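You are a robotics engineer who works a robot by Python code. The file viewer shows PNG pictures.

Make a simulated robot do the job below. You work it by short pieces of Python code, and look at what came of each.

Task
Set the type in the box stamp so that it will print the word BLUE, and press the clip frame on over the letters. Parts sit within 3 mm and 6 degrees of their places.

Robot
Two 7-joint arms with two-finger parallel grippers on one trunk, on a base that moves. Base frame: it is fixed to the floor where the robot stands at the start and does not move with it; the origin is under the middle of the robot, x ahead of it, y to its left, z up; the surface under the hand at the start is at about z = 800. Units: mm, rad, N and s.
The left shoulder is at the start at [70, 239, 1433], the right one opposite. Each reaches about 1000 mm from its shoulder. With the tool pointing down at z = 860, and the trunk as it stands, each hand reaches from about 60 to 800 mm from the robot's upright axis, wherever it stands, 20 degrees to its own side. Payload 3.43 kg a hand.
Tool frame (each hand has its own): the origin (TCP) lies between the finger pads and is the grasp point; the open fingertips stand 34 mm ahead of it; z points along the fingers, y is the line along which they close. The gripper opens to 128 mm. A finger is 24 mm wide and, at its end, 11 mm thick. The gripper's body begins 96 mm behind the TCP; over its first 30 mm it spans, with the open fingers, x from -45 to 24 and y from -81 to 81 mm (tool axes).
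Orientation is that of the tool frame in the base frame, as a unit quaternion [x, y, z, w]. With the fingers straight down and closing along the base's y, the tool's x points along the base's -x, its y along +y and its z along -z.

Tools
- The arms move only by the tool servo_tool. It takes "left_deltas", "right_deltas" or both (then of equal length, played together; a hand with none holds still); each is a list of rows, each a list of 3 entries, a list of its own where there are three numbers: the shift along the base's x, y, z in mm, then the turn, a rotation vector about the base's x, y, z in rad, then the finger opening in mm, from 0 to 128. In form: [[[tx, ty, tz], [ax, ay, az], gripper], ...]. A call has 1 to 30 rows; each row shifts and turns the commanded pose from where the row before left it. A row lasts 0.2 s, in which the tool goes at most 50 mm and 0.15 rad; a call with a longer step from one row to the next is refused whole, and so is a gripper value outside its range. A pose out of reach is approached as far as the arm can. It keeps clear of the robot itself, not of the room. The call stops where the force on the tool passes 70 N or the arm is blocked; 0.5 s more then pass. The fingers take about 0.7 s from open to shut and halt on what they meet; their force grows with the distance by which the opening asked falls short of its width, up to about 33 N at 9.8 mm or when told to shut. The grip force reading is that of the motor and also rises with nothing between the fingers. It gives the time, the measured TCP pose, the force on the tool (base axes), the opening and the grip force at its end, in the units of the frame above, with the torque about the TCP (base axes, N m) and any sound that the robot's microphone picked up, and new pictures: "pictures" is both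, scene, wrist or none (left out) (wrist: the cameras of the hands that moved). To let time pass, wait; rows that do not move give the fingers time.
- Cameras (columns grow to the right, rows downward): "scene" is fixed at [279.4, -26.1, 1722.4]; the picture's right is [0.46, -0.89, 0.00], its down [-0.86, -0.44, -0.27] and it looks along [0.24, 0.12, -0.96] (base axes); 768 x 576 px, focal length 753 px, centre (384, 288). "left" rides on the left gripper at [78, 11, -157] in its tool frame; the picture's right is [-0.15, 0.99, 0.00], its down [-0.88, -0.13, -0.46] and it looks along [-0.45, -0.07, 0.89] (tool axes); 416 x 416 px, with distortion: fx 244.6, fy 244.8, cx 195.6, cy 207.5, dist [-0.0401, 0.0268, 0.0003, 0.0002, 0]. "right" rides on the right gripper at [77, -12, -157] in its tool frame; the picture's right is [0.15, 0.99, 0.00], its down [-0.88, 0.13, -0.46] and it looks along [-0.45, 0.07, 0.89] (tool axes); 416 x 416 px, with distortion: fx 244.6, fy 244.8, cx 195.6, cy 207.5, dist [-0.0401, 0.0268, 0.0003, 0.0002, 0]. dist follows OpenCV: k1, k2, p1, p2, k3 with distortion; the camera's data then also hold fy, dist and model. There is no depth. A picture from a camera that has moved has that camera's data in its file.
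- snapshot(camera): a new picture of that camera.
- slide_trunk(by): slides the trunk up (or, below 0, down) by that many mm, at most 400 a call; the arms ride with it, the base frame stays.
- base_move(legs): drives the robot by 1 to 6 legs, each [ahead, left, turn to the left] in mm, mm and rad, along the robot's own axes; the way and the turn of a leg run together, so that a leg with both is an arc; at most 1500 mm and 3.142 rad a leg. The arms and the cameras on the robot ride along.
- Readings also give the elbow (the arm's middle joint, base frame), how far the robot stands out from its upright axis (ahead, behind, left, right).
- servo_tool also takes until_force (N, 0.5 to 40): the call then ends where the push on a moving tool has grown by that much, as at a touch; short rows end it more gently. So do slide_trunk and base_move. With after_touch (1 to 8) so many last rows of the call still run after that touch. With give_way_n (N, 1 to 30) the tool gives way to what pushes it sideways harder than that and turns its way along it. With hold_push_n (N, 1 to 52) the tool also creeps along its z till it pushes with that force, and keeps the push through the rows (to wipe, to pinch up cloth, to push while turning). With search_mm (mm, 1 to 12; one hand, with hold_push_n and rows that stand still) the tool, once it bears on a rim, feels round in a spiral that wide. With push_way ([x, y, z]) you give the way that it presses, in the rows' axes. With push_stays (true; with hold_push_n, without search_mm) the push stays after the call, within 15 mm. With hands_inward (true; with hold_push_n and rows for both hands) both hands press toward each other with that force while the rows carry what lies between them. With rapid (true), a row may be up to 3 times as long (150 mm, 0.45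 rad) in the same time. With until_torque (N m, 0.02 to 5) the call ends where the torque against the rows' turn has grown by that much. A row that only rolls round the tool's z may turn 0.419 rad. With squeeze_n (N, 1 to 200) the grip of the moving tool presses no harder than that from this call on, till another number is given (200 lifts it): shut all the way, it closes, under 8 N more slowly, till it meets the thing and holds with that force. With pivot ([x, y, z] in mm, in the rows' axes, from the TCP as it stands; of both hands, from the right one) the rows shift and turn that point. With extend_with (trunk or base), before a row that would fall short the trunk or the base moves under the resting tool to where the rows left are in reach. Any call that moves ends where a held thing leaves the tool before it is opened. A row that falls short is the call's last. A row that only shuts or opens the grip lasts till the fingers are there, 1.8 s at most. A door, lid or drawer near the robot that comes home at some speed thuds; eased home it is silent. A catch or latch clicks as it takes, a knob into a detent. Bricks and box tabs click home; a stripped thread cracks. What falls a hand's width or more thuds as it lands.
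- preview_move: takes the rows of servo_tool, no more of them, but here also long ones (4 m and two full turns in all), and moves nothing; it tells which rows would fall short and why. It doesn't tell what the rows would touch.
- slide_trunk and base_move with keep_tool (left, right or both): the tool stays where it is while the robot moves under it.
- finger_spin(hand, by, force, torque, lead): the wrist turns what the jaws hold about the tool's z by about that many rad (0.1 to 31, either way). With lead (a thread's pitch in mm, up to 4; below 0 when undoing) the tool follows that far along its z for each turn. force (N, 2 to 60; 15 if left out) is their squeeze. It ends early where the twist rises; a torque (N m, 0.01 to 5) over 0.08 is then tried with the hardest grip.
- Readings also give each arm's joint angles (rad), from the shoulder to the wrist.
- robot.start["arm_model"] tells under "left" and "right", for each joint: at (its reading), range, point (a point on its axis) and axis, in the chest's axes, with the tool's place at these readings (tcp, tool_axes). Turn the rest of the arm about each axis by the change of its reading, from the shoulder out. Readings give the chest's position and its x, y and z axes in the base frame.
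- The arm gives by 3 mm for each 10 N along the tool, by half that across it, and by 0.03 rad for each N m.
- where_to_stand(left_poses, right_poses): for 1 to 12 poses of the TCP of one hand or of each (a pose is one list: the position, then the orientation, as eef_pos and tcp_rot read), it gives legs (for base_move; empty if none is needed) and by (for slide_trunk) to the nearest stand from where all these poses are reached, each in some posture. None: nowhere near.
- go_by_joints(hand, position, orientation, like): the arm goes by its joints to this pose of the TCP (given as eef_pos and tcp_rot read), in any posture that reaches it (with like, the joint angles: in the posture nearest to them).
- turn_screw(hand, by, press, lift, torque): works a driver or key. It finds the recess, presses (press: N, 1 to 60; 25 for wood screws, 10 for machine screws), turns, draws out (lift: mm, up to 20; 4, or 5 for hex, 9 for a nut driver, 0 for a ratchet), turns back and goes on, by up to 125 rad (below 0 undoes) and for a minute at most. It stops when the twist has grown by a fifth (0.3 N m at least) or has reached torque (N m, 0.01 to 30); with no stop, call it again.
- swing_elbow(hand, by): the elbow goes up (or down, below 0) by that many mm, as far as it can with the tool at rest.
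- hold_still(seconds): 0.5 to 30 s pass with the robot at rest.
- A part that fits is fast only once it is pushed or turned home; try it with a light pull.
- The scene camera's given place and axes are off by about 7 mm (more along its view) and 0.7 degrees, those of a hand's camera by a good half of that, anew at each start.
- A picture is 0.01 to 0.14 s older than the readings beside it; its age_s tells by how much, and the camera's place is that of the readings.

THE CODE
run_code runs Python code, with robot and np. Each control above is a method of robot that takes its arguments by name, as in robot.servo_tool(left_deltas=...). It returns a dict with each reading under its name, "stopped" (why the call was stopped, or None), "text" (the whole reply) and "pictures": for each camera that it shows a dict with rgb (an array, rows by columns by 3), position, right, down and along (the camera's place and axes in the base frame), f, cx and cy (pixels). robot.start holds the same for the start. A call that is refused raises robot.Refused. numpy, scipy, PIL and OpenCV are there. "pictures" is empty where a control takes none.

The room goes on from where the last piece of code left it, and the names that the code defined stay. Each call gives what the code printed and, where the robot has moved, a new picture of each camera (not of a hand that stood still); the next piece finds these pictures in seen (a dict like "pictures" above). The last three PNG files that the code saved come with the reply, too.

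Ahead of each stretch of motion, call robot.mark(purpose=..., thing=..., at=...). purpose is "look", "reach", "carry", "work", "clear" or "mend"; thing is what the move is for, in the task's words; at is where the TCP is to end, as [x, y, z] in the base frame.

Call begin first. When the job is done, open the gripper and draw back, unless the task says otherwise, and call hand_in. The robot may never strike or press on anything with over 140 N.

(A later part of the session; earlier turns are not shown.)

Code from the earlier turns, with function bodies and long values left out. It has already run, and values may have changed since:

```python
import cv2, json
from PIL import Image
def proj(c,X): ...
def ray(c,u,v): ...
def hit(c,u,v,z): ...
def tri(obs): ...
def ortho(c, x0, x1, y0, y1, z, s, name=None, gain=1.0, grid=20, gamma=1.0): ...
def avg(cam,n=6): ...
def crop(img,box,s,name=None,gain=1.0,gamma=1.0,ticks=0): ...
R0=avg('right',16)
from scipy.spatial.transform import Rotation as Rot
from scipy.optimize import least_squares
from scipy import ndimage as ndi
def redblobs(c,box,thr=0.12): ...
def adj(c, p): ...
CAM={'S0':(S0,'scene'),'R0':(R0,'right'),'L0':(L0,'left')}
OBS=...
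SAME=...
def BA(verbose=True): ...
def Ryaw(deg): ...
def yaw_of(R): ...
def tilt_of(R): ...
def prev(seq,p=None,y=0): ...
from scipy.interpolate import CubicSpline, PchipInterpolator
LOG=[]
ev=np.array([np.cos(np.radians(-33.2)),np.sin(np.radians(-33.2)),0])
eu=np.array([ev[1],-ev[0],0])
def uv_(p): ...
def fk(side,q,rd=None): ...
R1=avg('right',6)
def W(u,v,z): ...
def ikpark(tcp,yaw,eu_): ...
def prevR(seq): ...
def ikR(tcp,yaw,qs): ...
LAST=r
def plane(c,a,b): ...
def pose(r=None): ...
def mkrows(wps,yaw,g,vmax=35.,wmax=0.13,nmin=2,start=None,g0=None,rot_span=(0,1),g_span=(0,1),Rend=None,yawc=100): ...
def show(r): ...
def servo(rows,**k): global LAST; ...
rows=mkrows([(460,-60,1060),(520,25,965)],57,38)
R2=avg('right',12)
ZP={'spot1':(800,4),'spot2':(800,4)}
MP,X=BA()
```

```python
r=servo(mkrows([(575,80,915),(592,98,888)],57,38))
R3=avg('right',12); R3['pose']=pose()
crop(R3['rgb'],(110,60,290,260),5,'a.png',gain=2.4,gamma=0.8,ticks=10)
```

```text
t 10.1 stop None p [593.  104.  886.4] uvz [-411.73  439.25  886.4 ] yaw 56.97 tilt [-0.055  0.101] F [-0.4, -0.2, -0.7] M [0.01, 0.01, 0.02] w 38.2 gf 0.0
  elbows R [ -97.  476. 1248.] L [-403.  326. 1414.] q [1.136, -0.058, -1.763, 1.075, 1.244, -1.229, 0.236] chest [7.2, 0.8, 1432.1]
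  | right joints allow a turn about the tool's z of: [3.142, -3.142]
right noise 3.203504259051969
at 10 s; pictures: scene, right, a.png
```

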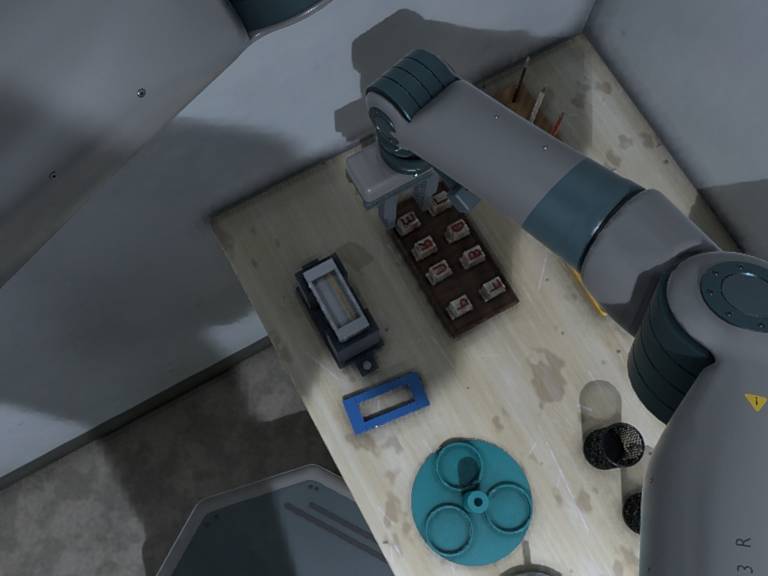

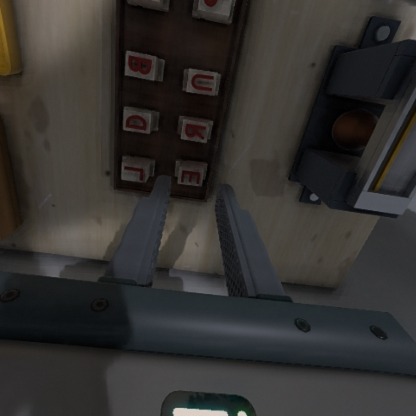

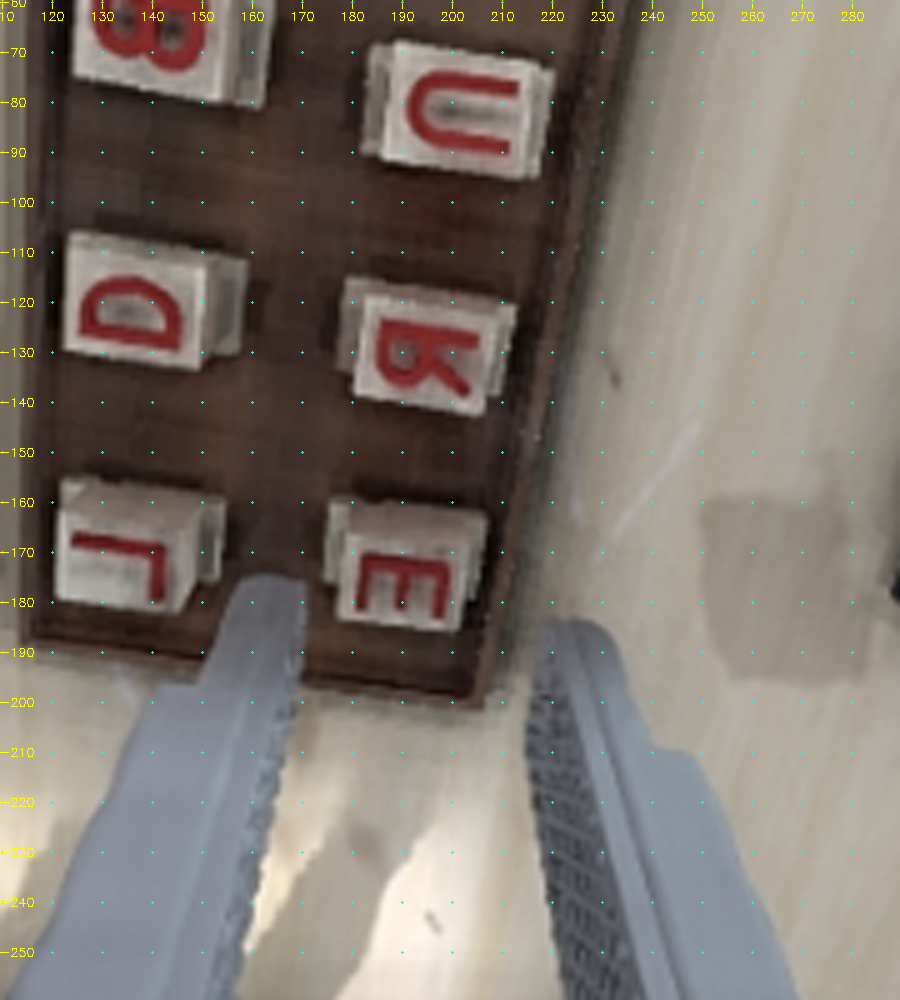

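```python
def ouv(c,u0,u1,v0,v1,z,s,name=None,gain=2.4,gamma=0.8,grid=5):
    us=u0+(np.arange(int((u1-u0)*s))+.5)/s; vs=v1-(np.arange(int((v1-v0)*s))+.5)/s
    VV,UU=np.meshgrid(vs,us,indexing='ij')
    Pw=UU[...,None]*eu+VV[...,None]*ev+np.array([0,0,z])
    uv=proj(c,Pw).astype(np.float32)
    im=cv2.remap(np.asarray(c['rgb'],np.float32),uv[...,0],uv[...,1],cv2.INTER_CUBIC)
    im=(255*np.clip(im/255.*gain,0,1)**gamma).astype(np.uint8).copy()
    if grid:
        for v in range(int(np.ceil(v0/grid)*grid),int(v1),grid):
            r=int((v1-v)*s); cv2.line(im,(0,r),(8,r),(255,255,0),1); cv2.putText(im,str(v),(10,r+4),0,0.4,(255,255,0),1)
            for u in range(int(np.ceil(u0/grid)*grid),int(u1),grid): cv2.circle(im,(int((u-u0)*s),r),1,(0,255,255),-1)
        for u in range(int(np.ceil(u0/grid)*grid),int(u1),grid):
            q=int((u-u0)*s); cv2.line(im,(q,0),(q,8),(255,255,0),1); cv2.putText(im,str(u),(q-16,20),0,0.38,(255,255,0),1)
    if name: Image.fromarray(im).save(name)
    return im
R3c=adj(R3,MP['right'])
ouv(R3c,-425,-305,420,515,831,9,'a.png')
crop(R3['rgb'],(280,0,416,230),4.5,'b.png',gain=2.6,gamma=0.8,ticks=10)
print(LOG[-1]['text'])
```

```text
time: 10.1
left_eef_pos: [740.5, -52.4, 1275.2]
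left_tcp_rot: [-0.085, 0.996, 0.001, 0.0]
left_force: [0.2, -0.1, 0.7]
left_moment: [-0.02, 0.01, 0.04]
left_width: 89.0
left_gripper_force: 0.0
left_joint angles: [1.491, -0.119, -1.007, 0.808, 1.091, -1.911, 0.988]
left_elbow: [493.6, 158.6, 1414.0]
right_eef_pos: [593.0, 104.0, 886.4]
right_tcp_rot: [-0.477, 0.879, 0.001, 0.0]
right_force: [-0.4, -0.2, -0.7]
right_moment: [0.01, 0.01, 0.02]
right_width: 38.2
right_gripper_force: 0.0
right_joint angles: [1.136, -0.058, -1.763, 1.075, 1.244, -1.229, 0.236]
right_elbow: [451.0, -179.2, 1248.1]
right joints allow a turn about the tool's z of: [3.142, -3.142]
trunk travel left (down, up): [-913.0, 27.0]
robot x, y, heading: [-1.9, 0.9, -0.001]
stands out: [797.0, 299.0, 306.0, 303.0]
chest position: [7.2, 0.8, 1432.1]
chest axes: [[1.0, 0.0, -0.0051], [0.0, 1.0, 0.0], [0.0051, 0.0, 1.0]]
stops so far: 1
at 10 s; pictures: a.png, b.png
```

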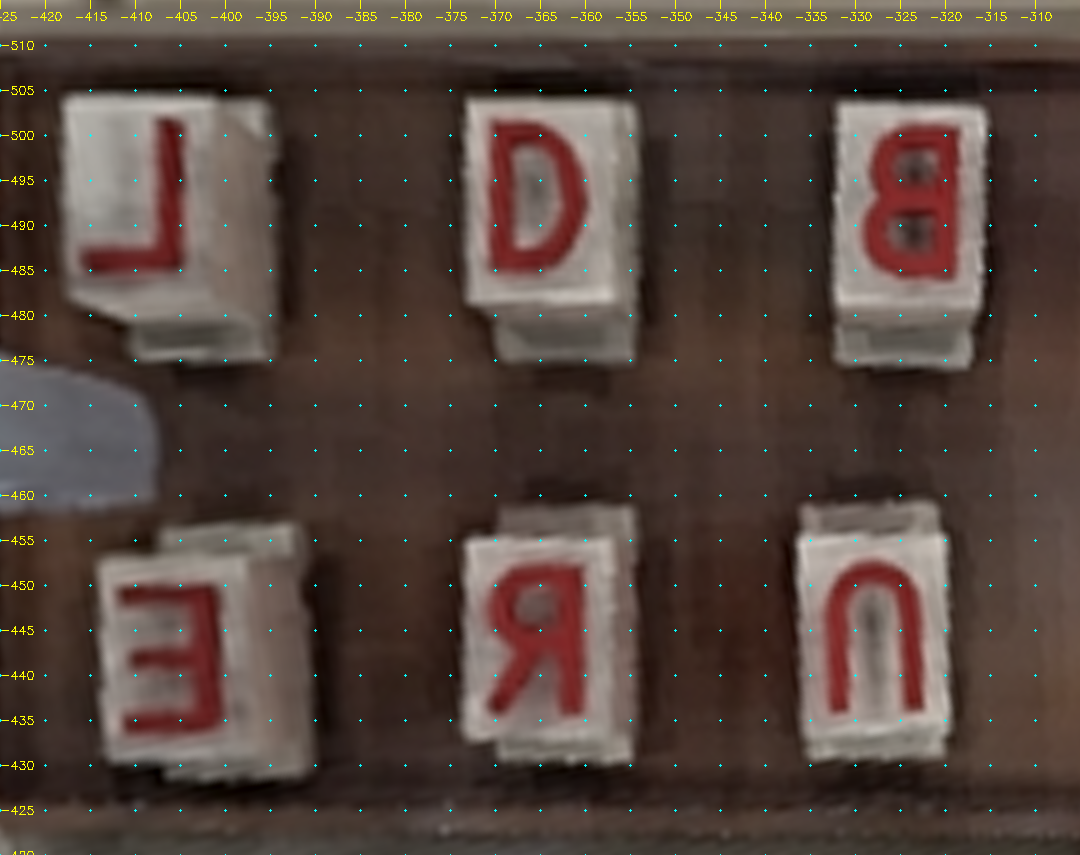

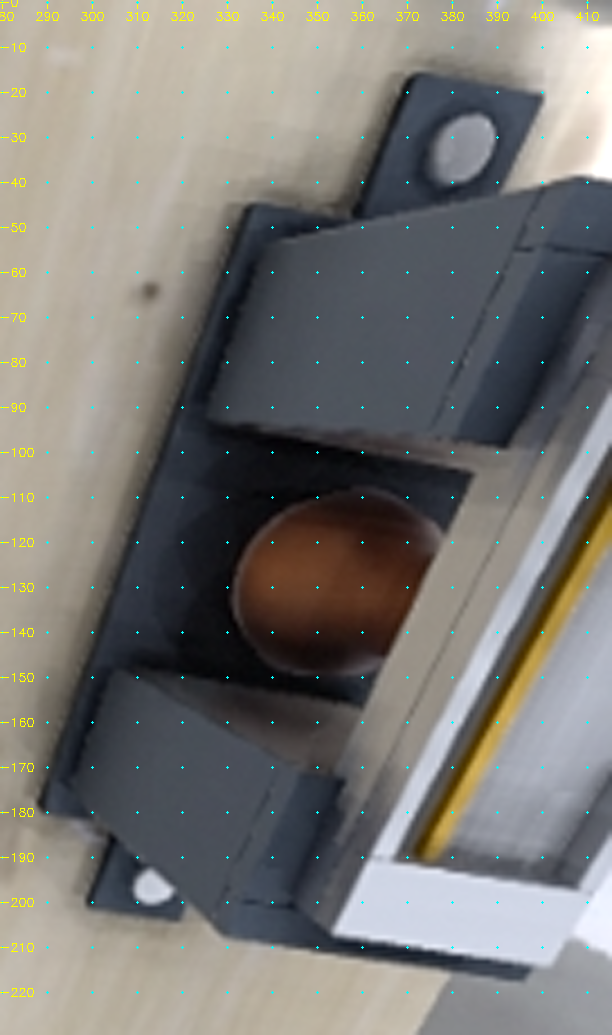

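```python
CAM['R3']=(R3,'right')
for n,uv in {'Lc':(141.1,169.5),'D':(135.5,122.1),'Rl':(191.1,132.5),'U':(201.5,81.5),'E':(190.1,176.5),'spot1':(312.8,64.2),'bolt':(382.2,32.6),'sLF':(352.8,206.8),'sLN':(402.2,213.9),'hLF':(367.7,190.6),'hLN':(408.4,196.8)}.items(): OBS[n]['R3']=uv
OBS['trayRN']={'S0':(456.5,337.5),'R2':(199,106.5),'R0':(228,159)}
MP,X=BA()
for n in X: print(n,uv_(X[n]).round(1))
def overlay(c,box,s,polys,name,gain=2.4,gamma=0.8,ticks=10):
    a=crop(c['rgb'],box,s,None,gain,gamma,ticks)
    for poly,col in polys:
        q=(proj(c,np.array(poly))-np.array(box[:2])+.5)*s-.5
        cv2.polylines(a,[np.round(q*16).astype(np.int32)],True,col,1,cv2.LINE_AA,4)
    Image.fromarray(a).save(name)
def T2W(ps,pts): return ps[0]+ps[1].apply(np.array(pts,float))
def fingers(ps,w):
    out=[]
    for sg in (-1,1):
        y=sg*w/2
        out.append((T2W(ps,[[12,y,34],[-12,y,34],[-12,y,-34],[12,y,-34]]),(0,255,0)))
        out.append((T2W(ps,[[12,y,34],[12,y+sg*11,34],[12,y+sg*11,10],[12,y,10]]),(255,255,0)))
    return out
R3c=adj(R3,MP['right'])
overlay(R3c,(130,160,270,300),7,fingers(R3['pose'],38.2),'a.png')
overlay(adj(R0,MP['right']),(0,150,416,320),2.8,fingers(pose(robot.start),127.9),'b.png')
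```

```text
cost 56.955485034873305 192
scene [-3.5  0.9 -8.6] [-0.32  0.43 -0.08]
left [-0.5 -0.1 -1.6] [ 0.   -0.27  0.27]
right [ 2.3 -3.4  1.4] [0.26 0.35 0.03]
sLN [454.6 167.7 889.5] {'S0': [0.2, 0.2], 'R0': [-0.4, 0.4], 'R2': [-0.2, 0.2], 'R3': [0.4, 0.2]}
sLF [486.9 146.6 889.6] {'S0': [0.3, 0.4], 'R0': [0.1, -0.3], 'R3': [-0.1, 0.3]}
sRF [436.2  70.3 889.6] {'S0': [0.1, 0.2], 'R2': [-0.1, 0.2]}
sRN [403.7  90.4 889.6] {'S0': [-0.5, -0.9], 'R0': [-0.5, -0.4], 'R2': [0.2, -0.6]}
hLN [450.2 154.3 889.6] {'S0': [-0.1, -0.1], 'R0': [-0.0, 0.2], 'R2': [0.2, 0.2], 'R3': [-0.1, -0.3]}
hLF [475.8 137.6 889.7] {'S0': [-0.5, 0.1], 'R0': [-0.4, 0.4], 'R2': [0.3, 0.1], 'R3': [-0.2, -0.2]}
hRF [440.3  83.6 889.6] {'S0': [-0.2, 0.3], 'R0': [-0.2, -0.1], 'R2': [-0.2, 0.2]}
hRN [414.7 100.4 889.6] {'S0': [0.1, -0.1], 'R0': [-0.2, -0.5], 'R2': [-0.1, 0.2]}
bolt [405.4  58.9 807.9] {'S0': [0.2, 0.1], 'R0': [-0.1, 0.1], 'R2': [0.1, -0.1], 'R3': [0.1, 0.2]}
spot1 [457.1  58.4 800.8] {'S0': [0.3, 0.2], 'R0': [-0.0, -0.0], 'R2': [0.1, -0.1], 'R3': [0.0, 0.3]}
spot2 [670.7  68.  800.7] {'S0': [0.1, -0.0], 'R0': [0.4, -0.1], 'L0': [-0.2, 0.2], 'R2': [0.2, 0.1]}
fNL [351.7  65.  811.4] {'S0': [-0.2, 0.5], 'R0': [0.0, -0.1], 'R2': [-0.6, 0.1]}
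fFL [426.2   1.3 811.3] {'S0': [0.2, 0.1], 'R0': [0.6, 0.0], 'R2': [-0.0, -0.1]}
fFR [397.3 -31.8 811.3] {'S0': [0.3, -0.1], 'R0': [0.1, 0.5], 'R2': [0.4, -0.0]}
fNR [322.7  31.1 811.3] {'S0': [-0.0, -0.2], 'R0': [0.3, -0.1], 'R2': [-0.0, -0.2]}
Lc [627.1  72.3 833.8] {'S0': [-0.2, 0.0], 'L0': [0.2, 0.5], 'R0': [0.2, -0.3], 'R3': [0.1, -0.3]}
D [611.4  36.2 833.6] {'S0': [0.7, -0.1], 'L0': [-0.3, -0.6], 'R0': [-0.1, 0.1], 'R2': [-0.5, 0.2], 'R3': [0.3, 0.4]}
B [587.5   2.  833.7] {'S0': [0.0, 0.0], 'L0': [-0.1, 0.0], 'R0': [0.2, -0.1], 'R2': [-0.1, 0.0]}
Rl [574.2  61.1 833.8] {'S0': [-0.8, -0.1], 'L0': [0.7, -0.1], 'R0': [0.6, -0.3], 'R3': [-0.8, -0.9]}
U [550.7  31.3 833.7] {'S0': [0.7, -0.1], 'R0': [-0.2, -0.2], 'R3': [0.3, 0.3]}
E [590.9  96.8 833.7] {'S0': [0.1, -0.1], 'L0': [-0.4, -0.0], 'R3': [0.2, 0.3]}
trayRN [486.4 -23.5 810.6] {'S0': [-0.9, -0.3], 'R2': [-0.2, -1.0], 'R0': [0.2, 0.7]}
sLN [-389.2  288.5  889.5]
sLF [-389.3  327.1  889.6]
sRF [-297.7  326.6  889.6]
sRN [-296.7  288.3  889.6]
hLN [-375.7  292.2  889.6]
hLF [-375.7  322.8  889.7]
hRF [-311.   322.6  889.6]
hRN [-311.1  292.1  889.6]
bolt [-271.2  307.   807.9]
spot1 [-299.2  350.5  800.8]
spot2 [-424.2  524.   800.7]
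fNL [-246.9  258.7  811.4]
fFL [-234.5  355.9  811.3]
fFR [-190.9  349.8  811.3]
fNR [-202.7  252.9  811.3]
Lc [-403.9  485.2  833.8]
D [-365.   491.8  833.6]
B [-323.3  490.5  833.7]
Rl [-365.5  447.   833.8]
U [-327.7  443.7  833.7]
E [-404.5  441.4  833.7]
trayRN [-246.7  419.9  810.6]
at 10 s; pictures: a.png, b.png
```

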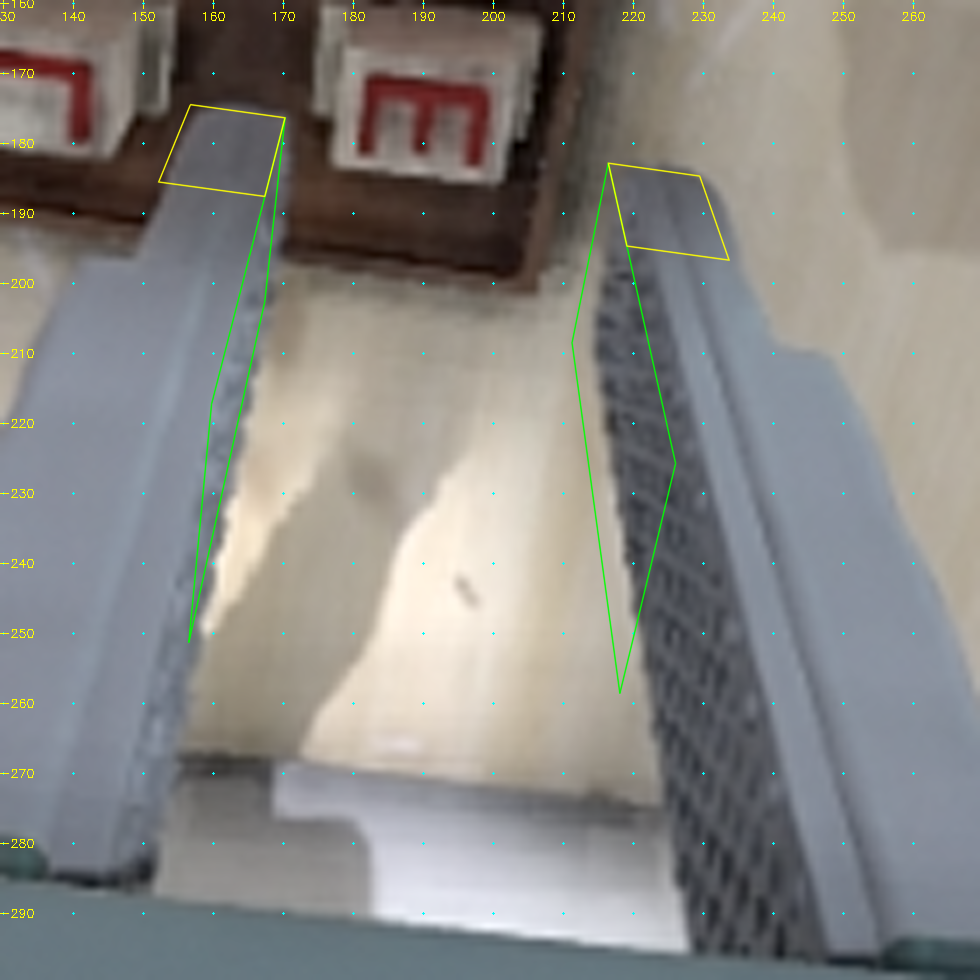

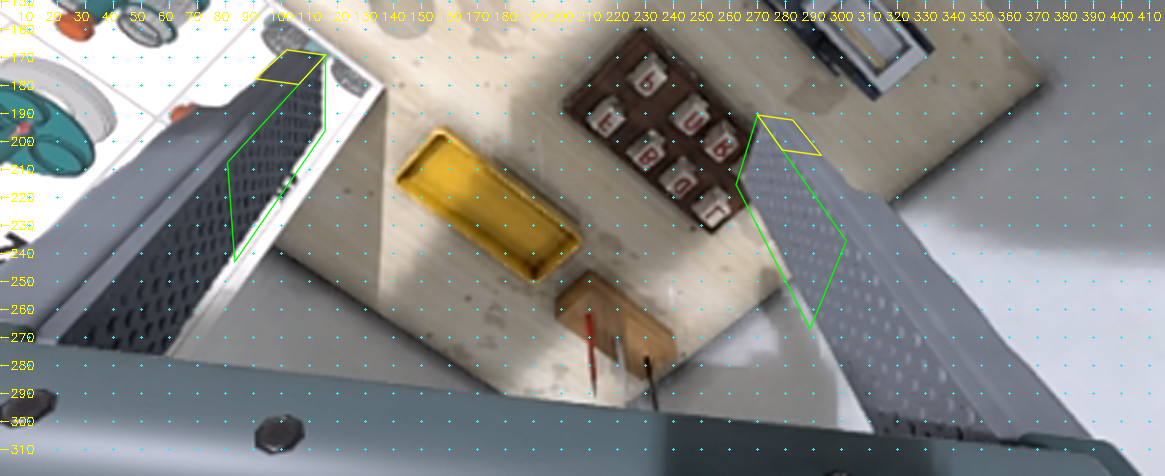

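```python
YAW=56.8
r=servo(mkrows([W(-400,441.3,872),W(-399.2,441.5,853.5)],YAW+1.5,36,vmax=12,nmin=4))
R4=avg('right',8); R4['pose']=pose(); R4c=adj(R4,MP['right'])
def rect(u,v,z,w,d,ang=0):
    a=np.radians(ang); c,s=np.cos(a),np.sin(a)
    return [W(u+c*x-s*y,v+s*x+c*y,z) for x,y in [(-w/2,-d/2),(w/2,-d/2),(w/2,d/2),(-w/2,d/2)]]
overlay(R4c,(130,130,270,270),7,fingers(R4['pose'],36)+[(rect(-404.5,441.4,832.2,16,22,2),(255,0,255))],'a.png')
```

```text
t 11.3 stop None p [586.6  89.8 855.2] uvz [-396.34  441.67  855.2 ] yaw 58.41 tilt [-0.144 -0.212] F [-0.6, 0.1, 0.0] M [0.02, 0.05, 0.02] w 36.0 gf 0.1
  elbows R [ -89.  476. 1234.] L [-403.  326. 1414.] q [1.101, -0.047, -1.805, 1.052, 1.234, -1.176, 0.206] chest [7.3, 0.8, 1432.5]
  | right joints allow a turn about the tool's z of: [3.316, -3.142]
right noise 2.2098926144634548
at 11 s; pictures: scene, right, a.png
```

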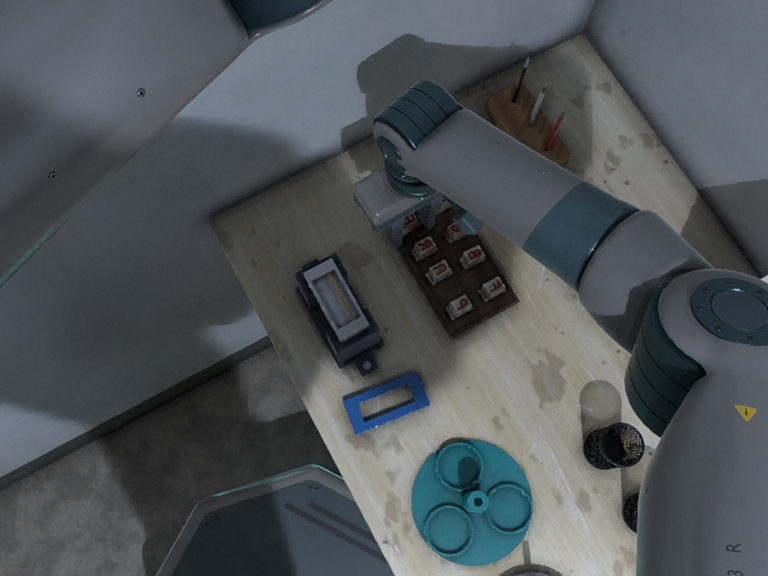

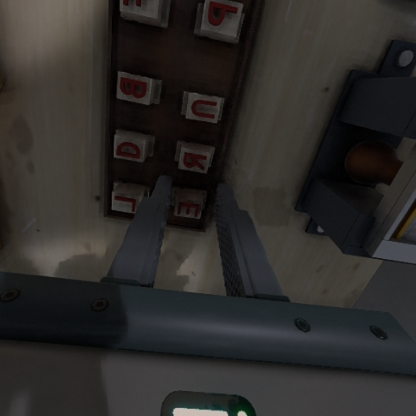

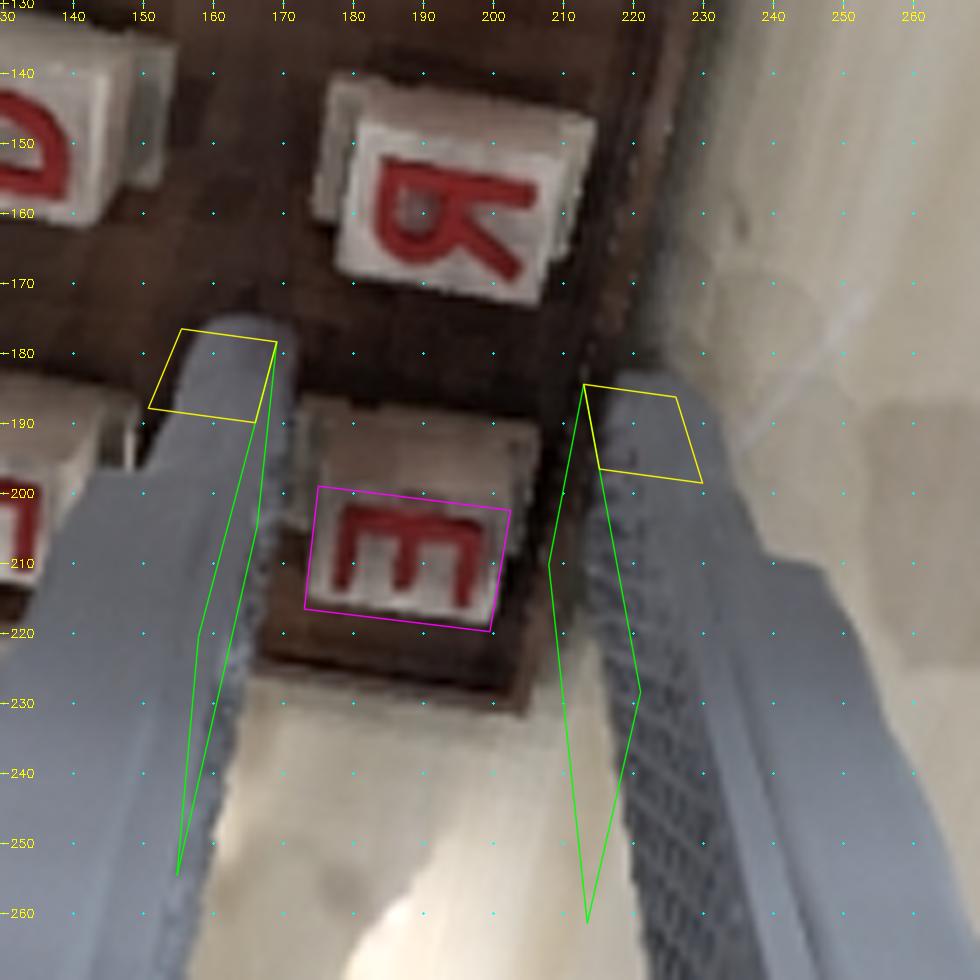

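```python
R0['pose']=pose(robot.start)
for c in (R0,R2,R3,R4):
    p,R=c['pose']; M=np.stack([c['right'],c['down'],c['along']],1)
    print(R.inv().apply(c['position']-p), (R.as_matrix().T@M).T.ravel())
s=robot.snapshot(camera='right'); print({k:v for k,v in s.items() if k!='pictures'})
print(LAST['right_tcp_rot'], {k:v for k,v in s['pictures']['right'].items() if k!='rgb'})
for rd in [robot.start]+LOG[1:]:
    pts,Rt=fk('right',rd['right_joint angles'],rd); print(pts[7]-rd['right_eef_pos'], np.degrees((Rot.from_matrix(Rt)*pose(rd)[1].inv()).as_rotvec()))
```

```text
[  78.789  -12.557 -157.143] [ 0.146  0.989  0.    -0.88   0.13  -0.456 -0.451  0.066  0.89 ]
[  77.213   -9.7   -157.291] [ 0.148  0.989 -0.002 -0.879  0.13  -0.458 -0.453  0.069  0.889]
[  78.873  -11.733 -157.396] [ 0.147  0.989  0.    -0.88   0.131 -0.457 -0.452  0.067  0.889]
[  79.929   -9.719 -155.547] [ 0.145  0.989  0.001 -0.88   0.13  -0.457 -0.452  0.066  0.89 ]
{'stopped': None, 'text': 'taken', 'taken': ''}
[-0.488, 0.873, -0.001, -0.002] {'position': array([ 553.4,   17.2, 1011.1]), 'right': array([-0.919,  0.395,  0.   ]), 'down': array([0.352, 0.819, 0.453]), 'along': array([ 0.178,  0.416, -0.892]), 'f': 244.6, 'cx': 195.6, 'cy': 207.5, 'fy': 244.8, 'dist': array([-0.04 ,  0.027,  0.   ,  0.   ,  0.   ]), 'model': 'radial', 'age_s': 0.029}
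[-6.272  0.594  1.946] [-0.111 -0.248  0.117]
[-3.436  2.395  3.314] [ 0.084 -0.364  0.065]
[-3.871  1.093  3.402] [ 0.001 -0.333  0.111]
[-4.769  0.626  1.803] [ 0.005 -0.346 -0.066]
at 11 s; pictures: none, as the robot has not moved
```

```python
for c,rd in zip((R0,R2,R3,R4),[robot.start]+LOG[1:]):
    pts,Rt=fk('right',rd['right_joint angles'],rd); M=np.stack([c['right'],c['down'],c['along']],1)
    print(Rt.T@(c['position']-pts[7]), 'tcp from cam', uv_(c['position']-Rt@np.array([77,-12,-157])).round(1),'read',uv_(pose(rd)[0]).round(1),'fk',uv_(pts[7]).round(1))
print(R1['position'],R0['position'],LOG[0]['right_eef_pos'])
```

```text
[  71.869  -13.288 -155.502] tcp from cam [-140.7  418.9 1196.3] read [-141.9  419.5 1195.8] fk [-138.9  413.9 1197.7]
[  76.647  -14.497 -154.287] tcp from cam [-305.2  419.9  965.5] read [-304.7  421.6  964.9] fk [-304.8  417.4  968.2]
[  77.226  -16.173 -154.175] tcp from cam [-410.3  439.6  887. ] read [-411.7  439.3  886.4] fk [-410.5  435.4  889.8]
[  77.444  -14.98  -153.937] tcp from cam [-393.9  440.4  853.9] read [-396.3  441.7  855.2] fk [-394.3  437.3  857. ]
[ 351.6 -123.1 1351.6] [ 350.2 -123.4 1353.1] [428.3, -111.7, 1195.7]
at 11 s; pictures: none, as the robot has not moved
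```

```python
Ms=[c['pose'][1].as_matrix().T@np.stack([c['right'],c['down'],c['along']],1) for c in (R0,R2,R3,R4)]
Mn=Rot.from_matrix(np.array(Ms)).mean().as_matrix(); Pn=np.array([78.2,-11.3,-157.])
def toolcam(img=None,mp=None):
    c={k:R4[k] for k in('f','fy','cx','cy','dist')}; c['position']=Pn.copy(); c['right'],c['down'],c['along']=Mn.T
    c=adj(c,MP['right'] if mp is None else mp); c['rgb']=img; return c
def fing_t(w):
    return fingers((np.zeros(3),Rot.identity()),w)
TC=toolcam(R4['rgb'])
def rect_t(x,y,z,w,d,ang=0):
    a=np.radians(ang); c,s=np.cos(a),np.sin(a)
    return [np.array([x+c*i-s*j,y+s*i+c*j,z]) for i,j in [(-w/2,-d/2),(w/2,-d/2),(w/2,d/2),(-w/2,d/2)]]
for z in (21,22,23): print(z,hit(TC,187.6,209.3,z))
overlay(TC,(130,130,270,270),7,fing_t(36),'a.png',gain=3)
```

```text
21 [-9.524 -1.252 21.   ]
22 [-10.04   -1.206  22.   ]
23 [-10.556  -1.16   23.   ]
at 11 s; pictures: a.png
```

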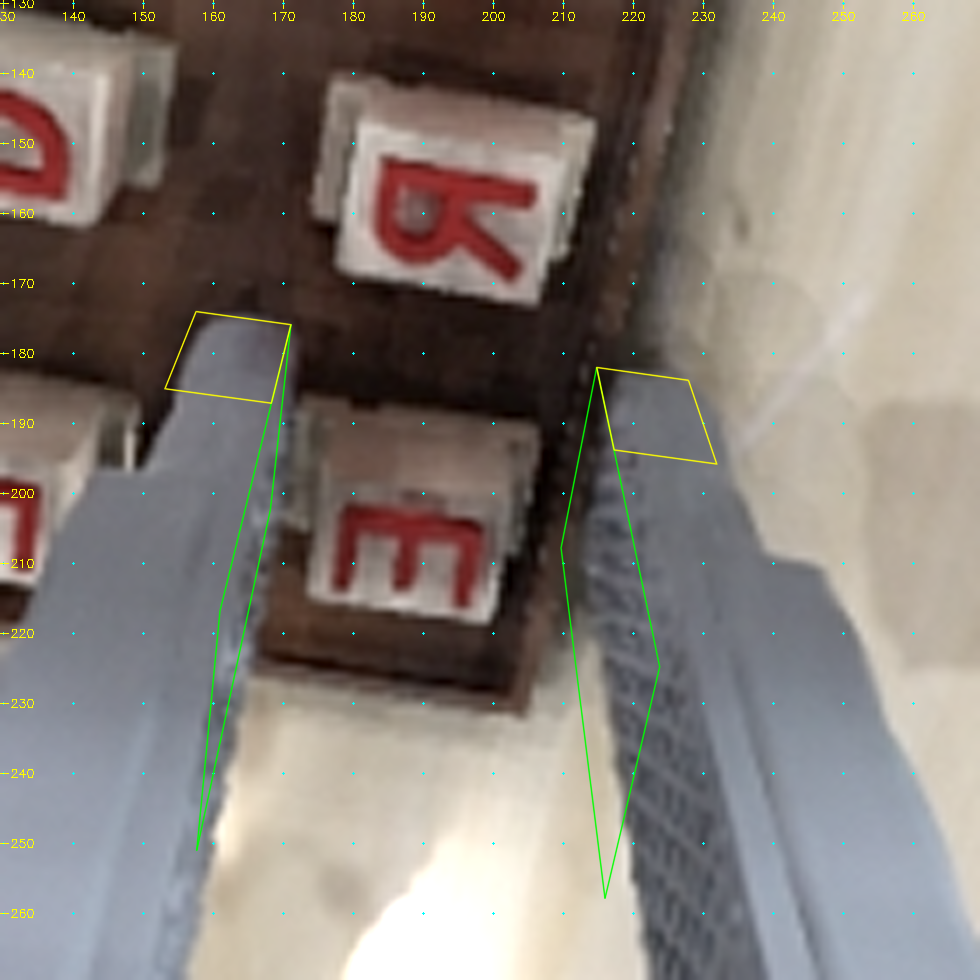

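```python
def row(du=0,dv=0,dz=0,g=0,dyaw=0): return [W(du,dv,dz).tolist(),[0,0,float(np.radians(dyaw))],float(g)]
r=servo([row(-4.8,1.8,-1,33),row(g=33),row(g=10)])
R5=avg('right',10); R5['pose']=pose()
TC=toolcam(R5['rgb'])
overlay(TC,(150,160,240,250),10,[],'a.png',gain=3)
```

```text
t 12.5 stop None p [590.5  90.8 852.8] uvz [-399.31  444.39  852.8 ] yaw 58.57 tilt [0.2   0.112] F [0.1, 0.0, 0.8] M [0.02, 0.02, 0.0] w 21.2 gf 32.7
  elbows R [ -92.  474. 1233.] L [-403.  326. 1414.] q [1.098, -0.056, -1.801, 1.031, 1.234, -1.169, 0.19] chest [7.2, 0.8, 1432.5]
  | right joints allow a turn about the tool's z of: [2.967, -3.142]
right noise 2.809336904155491
at 13 s; pictures: scene, right, a.png
```

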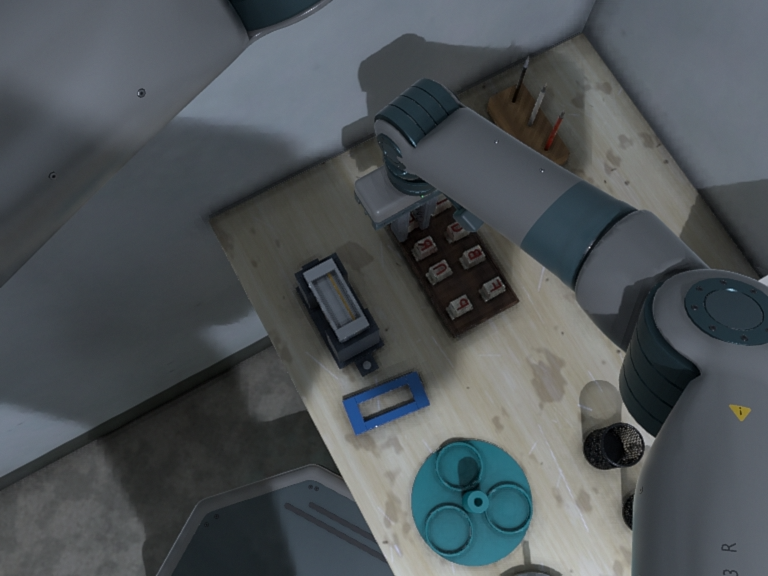

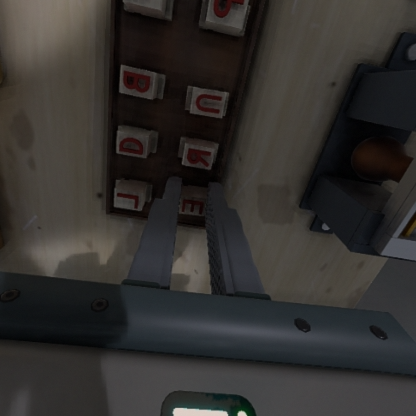

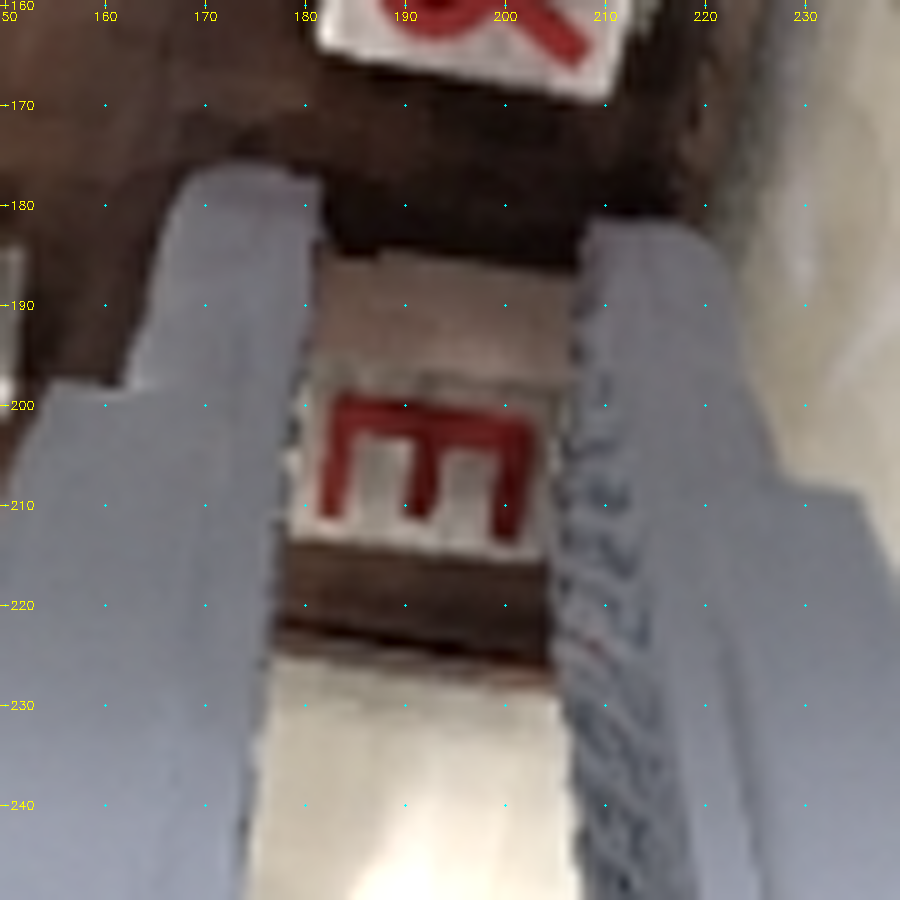

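```python
for z in (20,21,22): print(z,hit(TC,192.0,206.0,z))
robot.mark(purpose='carry',thing='letter E',at=W(-361.5,307.4,930).round().tolist())
p,_=pose()
r=servo(mkrows([p+[0,0,30],W(-390,415,940),W(-370,350,958),W(-358,307.4,946)],YAW,10,g0=10,vmax=30))
R6=avg('right',12); R6['pose']=pose()
crop(R6['rgb'],(140,100,250,250),7,'a.png',gain=2.6,gamma=0.8,ticks=10)
```

```text
20 [-5.568  1.772 20.   ]
21 [-6.064  1.835 21.   ]
22 [-6.561  1.899 22.   ]
t 15.1 stop None p [453.4 132.3 948.1] uvz [-358.97  306.95  948.1 ] yaw 56.72 tilt [ 0.054 -0.101] F [1.1, -0.9, -0.2] M [-0.01, -0.03, 0.0] w 21.2 gf 33.3
  elbows R [ -93.  496. 1267.] L [-403.  326. 1414.] q [1.185, -0.03, -1.805, 1.595, 1.168, -1.377, 0.721] chest [7.0, 0.9, 1431.7]
  | right joints allow a turn about the tool's z of: [2.793, -3.84]
right noise 2.0892911439458812
at 15 s; pictures: scene, right, a.png
```

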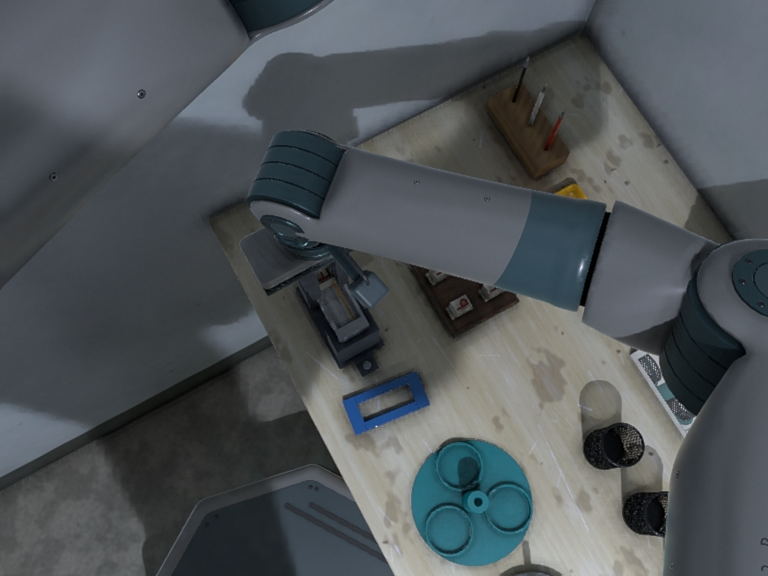

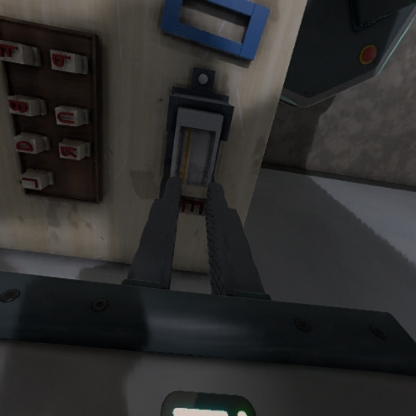

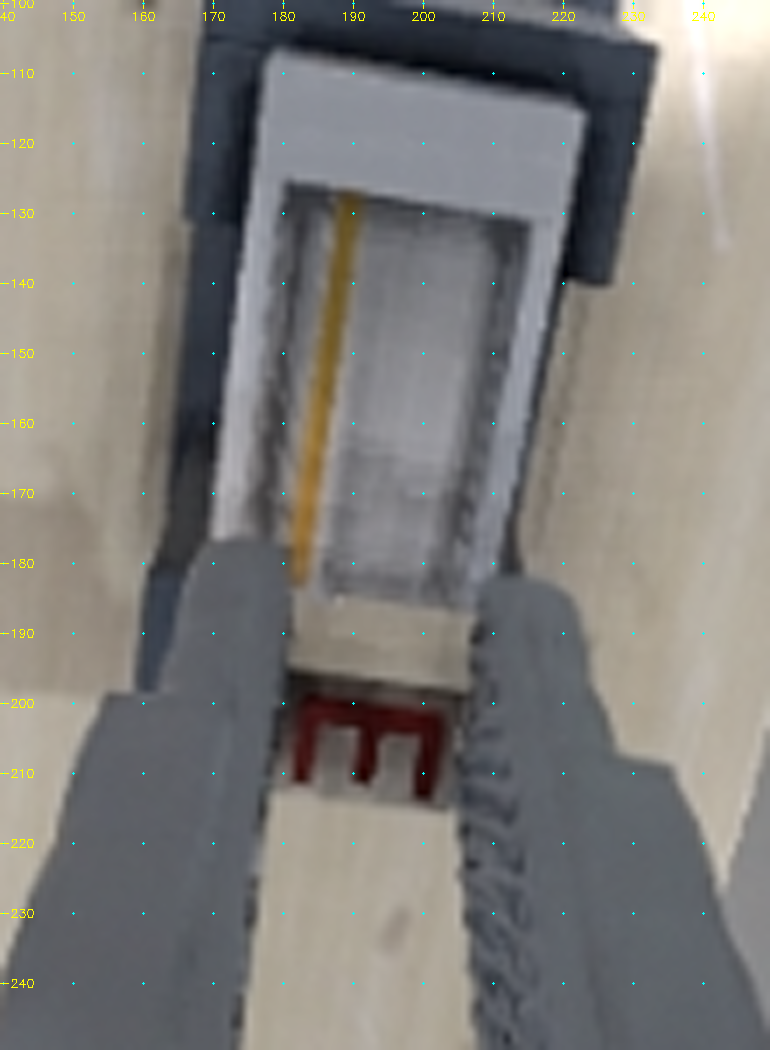

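```python
def merged(c):
    # average of the picture's own place and the one from the hand reading
    p,R=c['pose']; M=np.stack([c['right'],c['down'],c['along']],1)
    Rm=Rot.from_matrix(np.array([M,R.as_matrix()@Mn])).mean().as_matrix()
    d=dict(c); d['position']=0.5*(c['position']+p+R.apply(Pn)); d['right'],d['down'],d['along']=Rm.T; return d
for k,c in (('R0',R0),('R2',R2),('R3',R3),('R4',R4),('R6',R6)): CAM[k]=(merged(c),'right')
for n,uv in {'sRF':(177.7,106.3),'sRN':(223.6,113.7),'hRF':(180.0,125.2),'hRN':(215.6,131.0)}.items(): OBS[n]['R6']=uv
def blob(c,uv,r=4,dark=True):
    g=np.asarray(c['rgb'],float).mean(2); x,y=int(round(uv[0])),int(round(uv[1]))
    a=g[y-r:y+r+1,x-r:x+r+1]; bg=np.median(np.r_[a[0],a[-1],a[:,0],a[:,-1]]); w=(bg-a) if dark else (a-bg); w=np.clip(w-0.3*w.max(),0,None)
    yy,xx=np.indices(a.shape); return (x-r+(xx*w).sum()/w.sum(),y-r+(yy*w).sum()/w.sum())
for k in ('R4','R6','R3'):
    c=adj(CAM[k][0],MP['right'])
    for n,dark,rr in (('spot1',True,4),('spot2',True,4),('bolt',False,8)):
        uv=proj(c,X[n])
        if 10<uv[0]<405 and 10<uv[1]<260 and not(n=='bolt' and k!='R6'):
            b=blob(c,uv,rr,dark); print(k,n,uv,np.round(b,2))
            if np.linalg.norm(uv-b)<3.5: OBS[n][k]=b
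TOOLY=[((192.0,206.0),21.)]
def BA2():
    names=list(OBS); mounts=['scene','left','right']; ks=[k for k in CAM if k!='S0']
    X0=[X[n] if n in X else tri([(CAM[k][0],*uv) for k,uv in OBS[n].items()])[0] for n in names]
    o=18+6*len(ks)
    def un(x): return {m:x[6*i:6*i+6] for i,m in enumerate(mounts)}, dict(zip(ks,x[18:o].reshape(-1,6))), dict(zip(names,x[o:].reshape(-1,3)))
    def res(x):
        mp,nz,Xx=un(x); r=[]
        for m in mounts:
            sp,sr=((4,4,7),0.008) if m=='scene' else ((2.5,2.5,3),0.005)
            r+=list(mp[m][:3]/sp)+list(mp[m][3:]/sr)
        for k in ks: r+=list(nz[k][:3]/0.6)+list(nz[k][3:]/0.0015)
        cs={k:adj(c,mp[m]+nz.get(k,0)) for k,(c,m) in CAM.items()}
        for n in names:
            for k,uv in OBS[n].items(): r+=list((proj(cs[k],Xx[n])-uv)/0.35)
        for n,(z,s) in ZP.items(): r.append((Xx[n][2]-z)/s)
        for g in SAME:
            zs=np.array([Xx[n][2] for n in g]); r+=list((zs-zs.mean())/0.2)
        tc=toolcam(None,mp['right'])
        for uv,z in TOOLY: r.append(hit(tc,*uv,z)[1]/0.2)
        return np.array(r)
    s=least_squares(res,np.r_[MP['scene'],MP['left'],MP['right'],np.zeros(6*len(ks)),np.ravel(X0)],x_scale='jac',loss='soft_l1',f_scale=2)
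    mp,nz,Xx=un(s.x); C=np.linalg.inv(s.jac.T@s.jac); sd=np.sqrt(np.diag(C))
    print('cost',s.cost,len(s.fun))
    for i,m in enumerate(mp): print(m,np.round(mp[m][:3],1),np.round(np.degrees(mp[m][3:]),2),'sd',sd[6*i:6*i+3].round(1),np.degrees(sd[6*i+3:6*i+6]).round(2))
    for k in nz: print(k,nz[k][:3].round(1),np.degrees(nz[k][3:]).round(2))
    for n in Xx: print(n,uv_(Xx[n]).round(1))
    return mp,nz,Xx
MP,NZ,X=BA2()
TC=toolcam(R6['rgb']); print(TC['position'],hit(TC,192,206,21))
```

```text
R4 spot1 [326.884  88.93 ] [326.41  89.02]
R4 spot2 [ 98.879 198.012] [ 97.85 197.82]
R6 spot1 [161.301  99.242] [160.51  99.68]
R6 spot2 [ 22.382 181.335] [ 23.13 179.3 ]
R6 bolt [203.31   78.093] [202.97  77.9 ]
R3 spot1 [312.759  63.941] [312.97  64.35]
R3 spot2 [108.356 172.309] [107.91 172.71]
cost 73.35082218264748 249
scene [-3.8  1.8 -8.8] [-0.16  0.54 -0.24] sd [3.  2.8 2.8] [0.16 0.19 0.18]
left [-0.3  1.7 -1.3] [-0.16 -0.21  0.18] sd [1.8 1.9 2.1] [0.25 0.25 0.24]
right [ 0.5 -3.6  1.8] [ 0.05  0.31 -0.15] sd [0.6 1.5 1.8] [0.13 0.14 0.17]
R0 [0.2 0.  0.5] [0.   0.05 0.02]
L0 [-0.   0.1 -0.1] [-0.01 -0.02  0.02]
R2 [ 0.2  0.2 -0.2] [0.   0.02 0.01]
R3 [-0.5 -0.3  0.2] [ 0.01 -0.    0.02]
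R4 [-0.  -0.1  0.4] [-0. -0.  0.]
R6 [ 0.4  0.  -1.1] [-0.02 -0.02 -0.07]
sLN [-390.2  290.5  888.2]
sLF [-390.3  329.1  888.4]
sRF [-298.   328.7  888.4]
sRN [-297.5  290.5  888.4]
hLN [-376.6  294.2  888.4]
hLF [-376.6  324.8  888.5]
hRF [-311.9  324.9  888.4]
hRN [-312.   294.3  888.4]
bolt [-272.2  309.4  806.2]
spot1 [-300.4  353.1  799.9]
spot2 [-425.8  526.8  799.9]
fNL [-247.5  261.3  809.9]
fFL [-235.3  358.6  809.8]
fFR [-191.6  352.6  809.8]
fNR [-203.2  255.6  809.8]
Lc [-405.2  487.5  833.2]
D [-366.3  494.2  833.1]
B [-324.5  493.2  833.2]
Rl [-366.6  449.5  833.2]
U [-328.9  446.1  833.1]
E [-405.8  443.7  833.1]
trayRN [-247.5  422.7  809.3]
[  80.599  -11.108 -153.731] [-6.944  0.025 21.   ]
at 15 s; pictures: none, as the robot has not moved
```

```python
def edge_pts(c,A,B,n=12,half=2.5,pol=0,chan=None):
    img=np.asarray(c['rgb'],float); g=img.mean(2) if chan is None else img@np.array(chan,float)
    ts=np.linspace(0,1,n); Pw=A+(B-A)*ts[:,None]; uv=proj(c,Pw)
    t=uv[-1]-uv[0]; t/=np.linalg.norm(t); nr=np.array([-t[1],t[0]])
    ss=np.arange(-half,half+.01,0.1); out=[]
    for P_,q in zip(Pw,uv):
        prof=0
        for k in (-1,0,1):
            xy=q+k*t+ss[:,None]*nr; prof=prof+ndi.map_coordinates(g,[xy[:,1],xy[:,0]],order=3,mode='nearest')/3
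        d=ndi.gaussian_filter1d(prof,4,order=1,mode='nearest'); d=np.abs(d) if pol==0 else d*pol
        i=np.argmax(d)
        if 2<i<len(ss)-3 and d[i]>0.15: out.append(q+ss[i]*nr)
    return np.array(out)
def stamp_fit(img,x,y,z,xr=(-10,30),verbose=True,name=None,ends=True):
    # tool frame; (x,y) = slot centre, z = stamp top; camera side is +x
    c=toolcam(img); ang=0.; res={}
    for it in range(2):
        a=np.radians(ang)
        def Q(i,j): return np.array([x+np.cos(a)*i-np.sin(a)*j,y+np.sin(a)*i+np.cos(a)*j,z])
        def loc(pts):
            h=np.array([hit(c,*q,z) for q in pts]); d=h[:,:2]-[x,y]; return np.c_[d@[np.cos(a),np.sin(a)],d@[-np.sin(a),np.cos(a)]]
        E={'o-':(Q(xr[0],-19.2),Q(44,-19.2)),'o+':(Q(xr[0],19.2),Q(44,19.2)),'i-':(Q(xr[0],-15.3),Q(xr[1],-15.3)),'i+':(Q(xr[0],15.3),Q(xr[1],15.3)),
           'ie':(Q(32.3,-5),Q(32.3,13)),'oe':(Q(46.2,-16),Q(46.2,16))}
        ln={}
        for k,(A,B) in E.items():
            pts=edge_pts(c,A,B,14,2.2)
            if len(pts)<4: continue
            l=loc(pts)
            if k[1] in '+-': pf=np.polyfit(l[:,0],l[:,1],1); ln[k]=(np.polyval(pf,0),np.degrees(pf[0]),np.median(l[:,1]),np.std(l[:,1]-np.polyval(pf,l[:,0])),len(l))
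            else: pf=np.polyfit(l[:,1],l[:,0],1); ln[k]=(np.polyval(pf,0),-np.degrees(pf[0]),np.median(l[:,0]),np.std(l[:,0]-np.polyval(pf,l[:,1])),len(l))
        side=[k for k in ('o-','o+','i-','i+') if k in ln]
        nom={'o-':-19.2,'o+':19.2,'i-':-15.3,'i+':15.3,'ie':32.3,'oe':46.2}
        dy=np.mean([ln[k][0]-nom[k] for k in side]); da=np.mean([ln[k][1] for k in side]); dx=np.mean([ln[k][0]-nom[k] for k in ('ie','oe') if k in ln])
        x+=dx; y+=dy; ang+=da
    if verbose:
        for k in ln: print(k,np.round(ln[k],2))
        print('slot centre in tool',round(x,2),round(y,2),'ang',round(ang,2))
    if name: overlay(c,(140,90,250,250),7,[(rect_t(x,y,z,64.6,30.6,ang),(0,255,0)),(rect_t(x,y,z,92.4,38.4,ang),(255,0,255))],name,gain=2.6)
    return x,y,ang
print(uv_(R6['pose'][0]))
for z in (58,59.5): stamp_fit(R6['rgb'],14,-2.3,z,name='a.png')
```

```text
[-358.969  306.946  948.1  ]
o- [-19.17   0.53 -19.07   0.1   14.  ]
o+ [18.69  0.55 18.89  0.09 14.  ]
i- [-15.19  -0.16 -15.26   0.35  14.  ]
i+ [15.12  0.65 15.21  0.16 14.  ]
ie [32.39  0.47 32.38  0.05 14.  ]
oe [46.57  0.99 46.66  0.22 14.  ]
slot centre in tool 15.32 -3.33 ang 0.25
o- [-19.22   0.22 -19.16   0.09  14.  ]
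o+ [18.9   0.29 18.94  0.08 14.  ]
i- [-15.23  -0.45 -15.39   0.34  14.  ]
i+ [15.3   0.39 15.39  0.16 14.  ]
ie [32.3   0.21 32.3   0.05 14.  ]
oe [46.54  0.94 46.58  0.23 14.  ]
slot centre in tool 15.12 -3.28 ang 0.27
at 15 s; pictures: a.png
```

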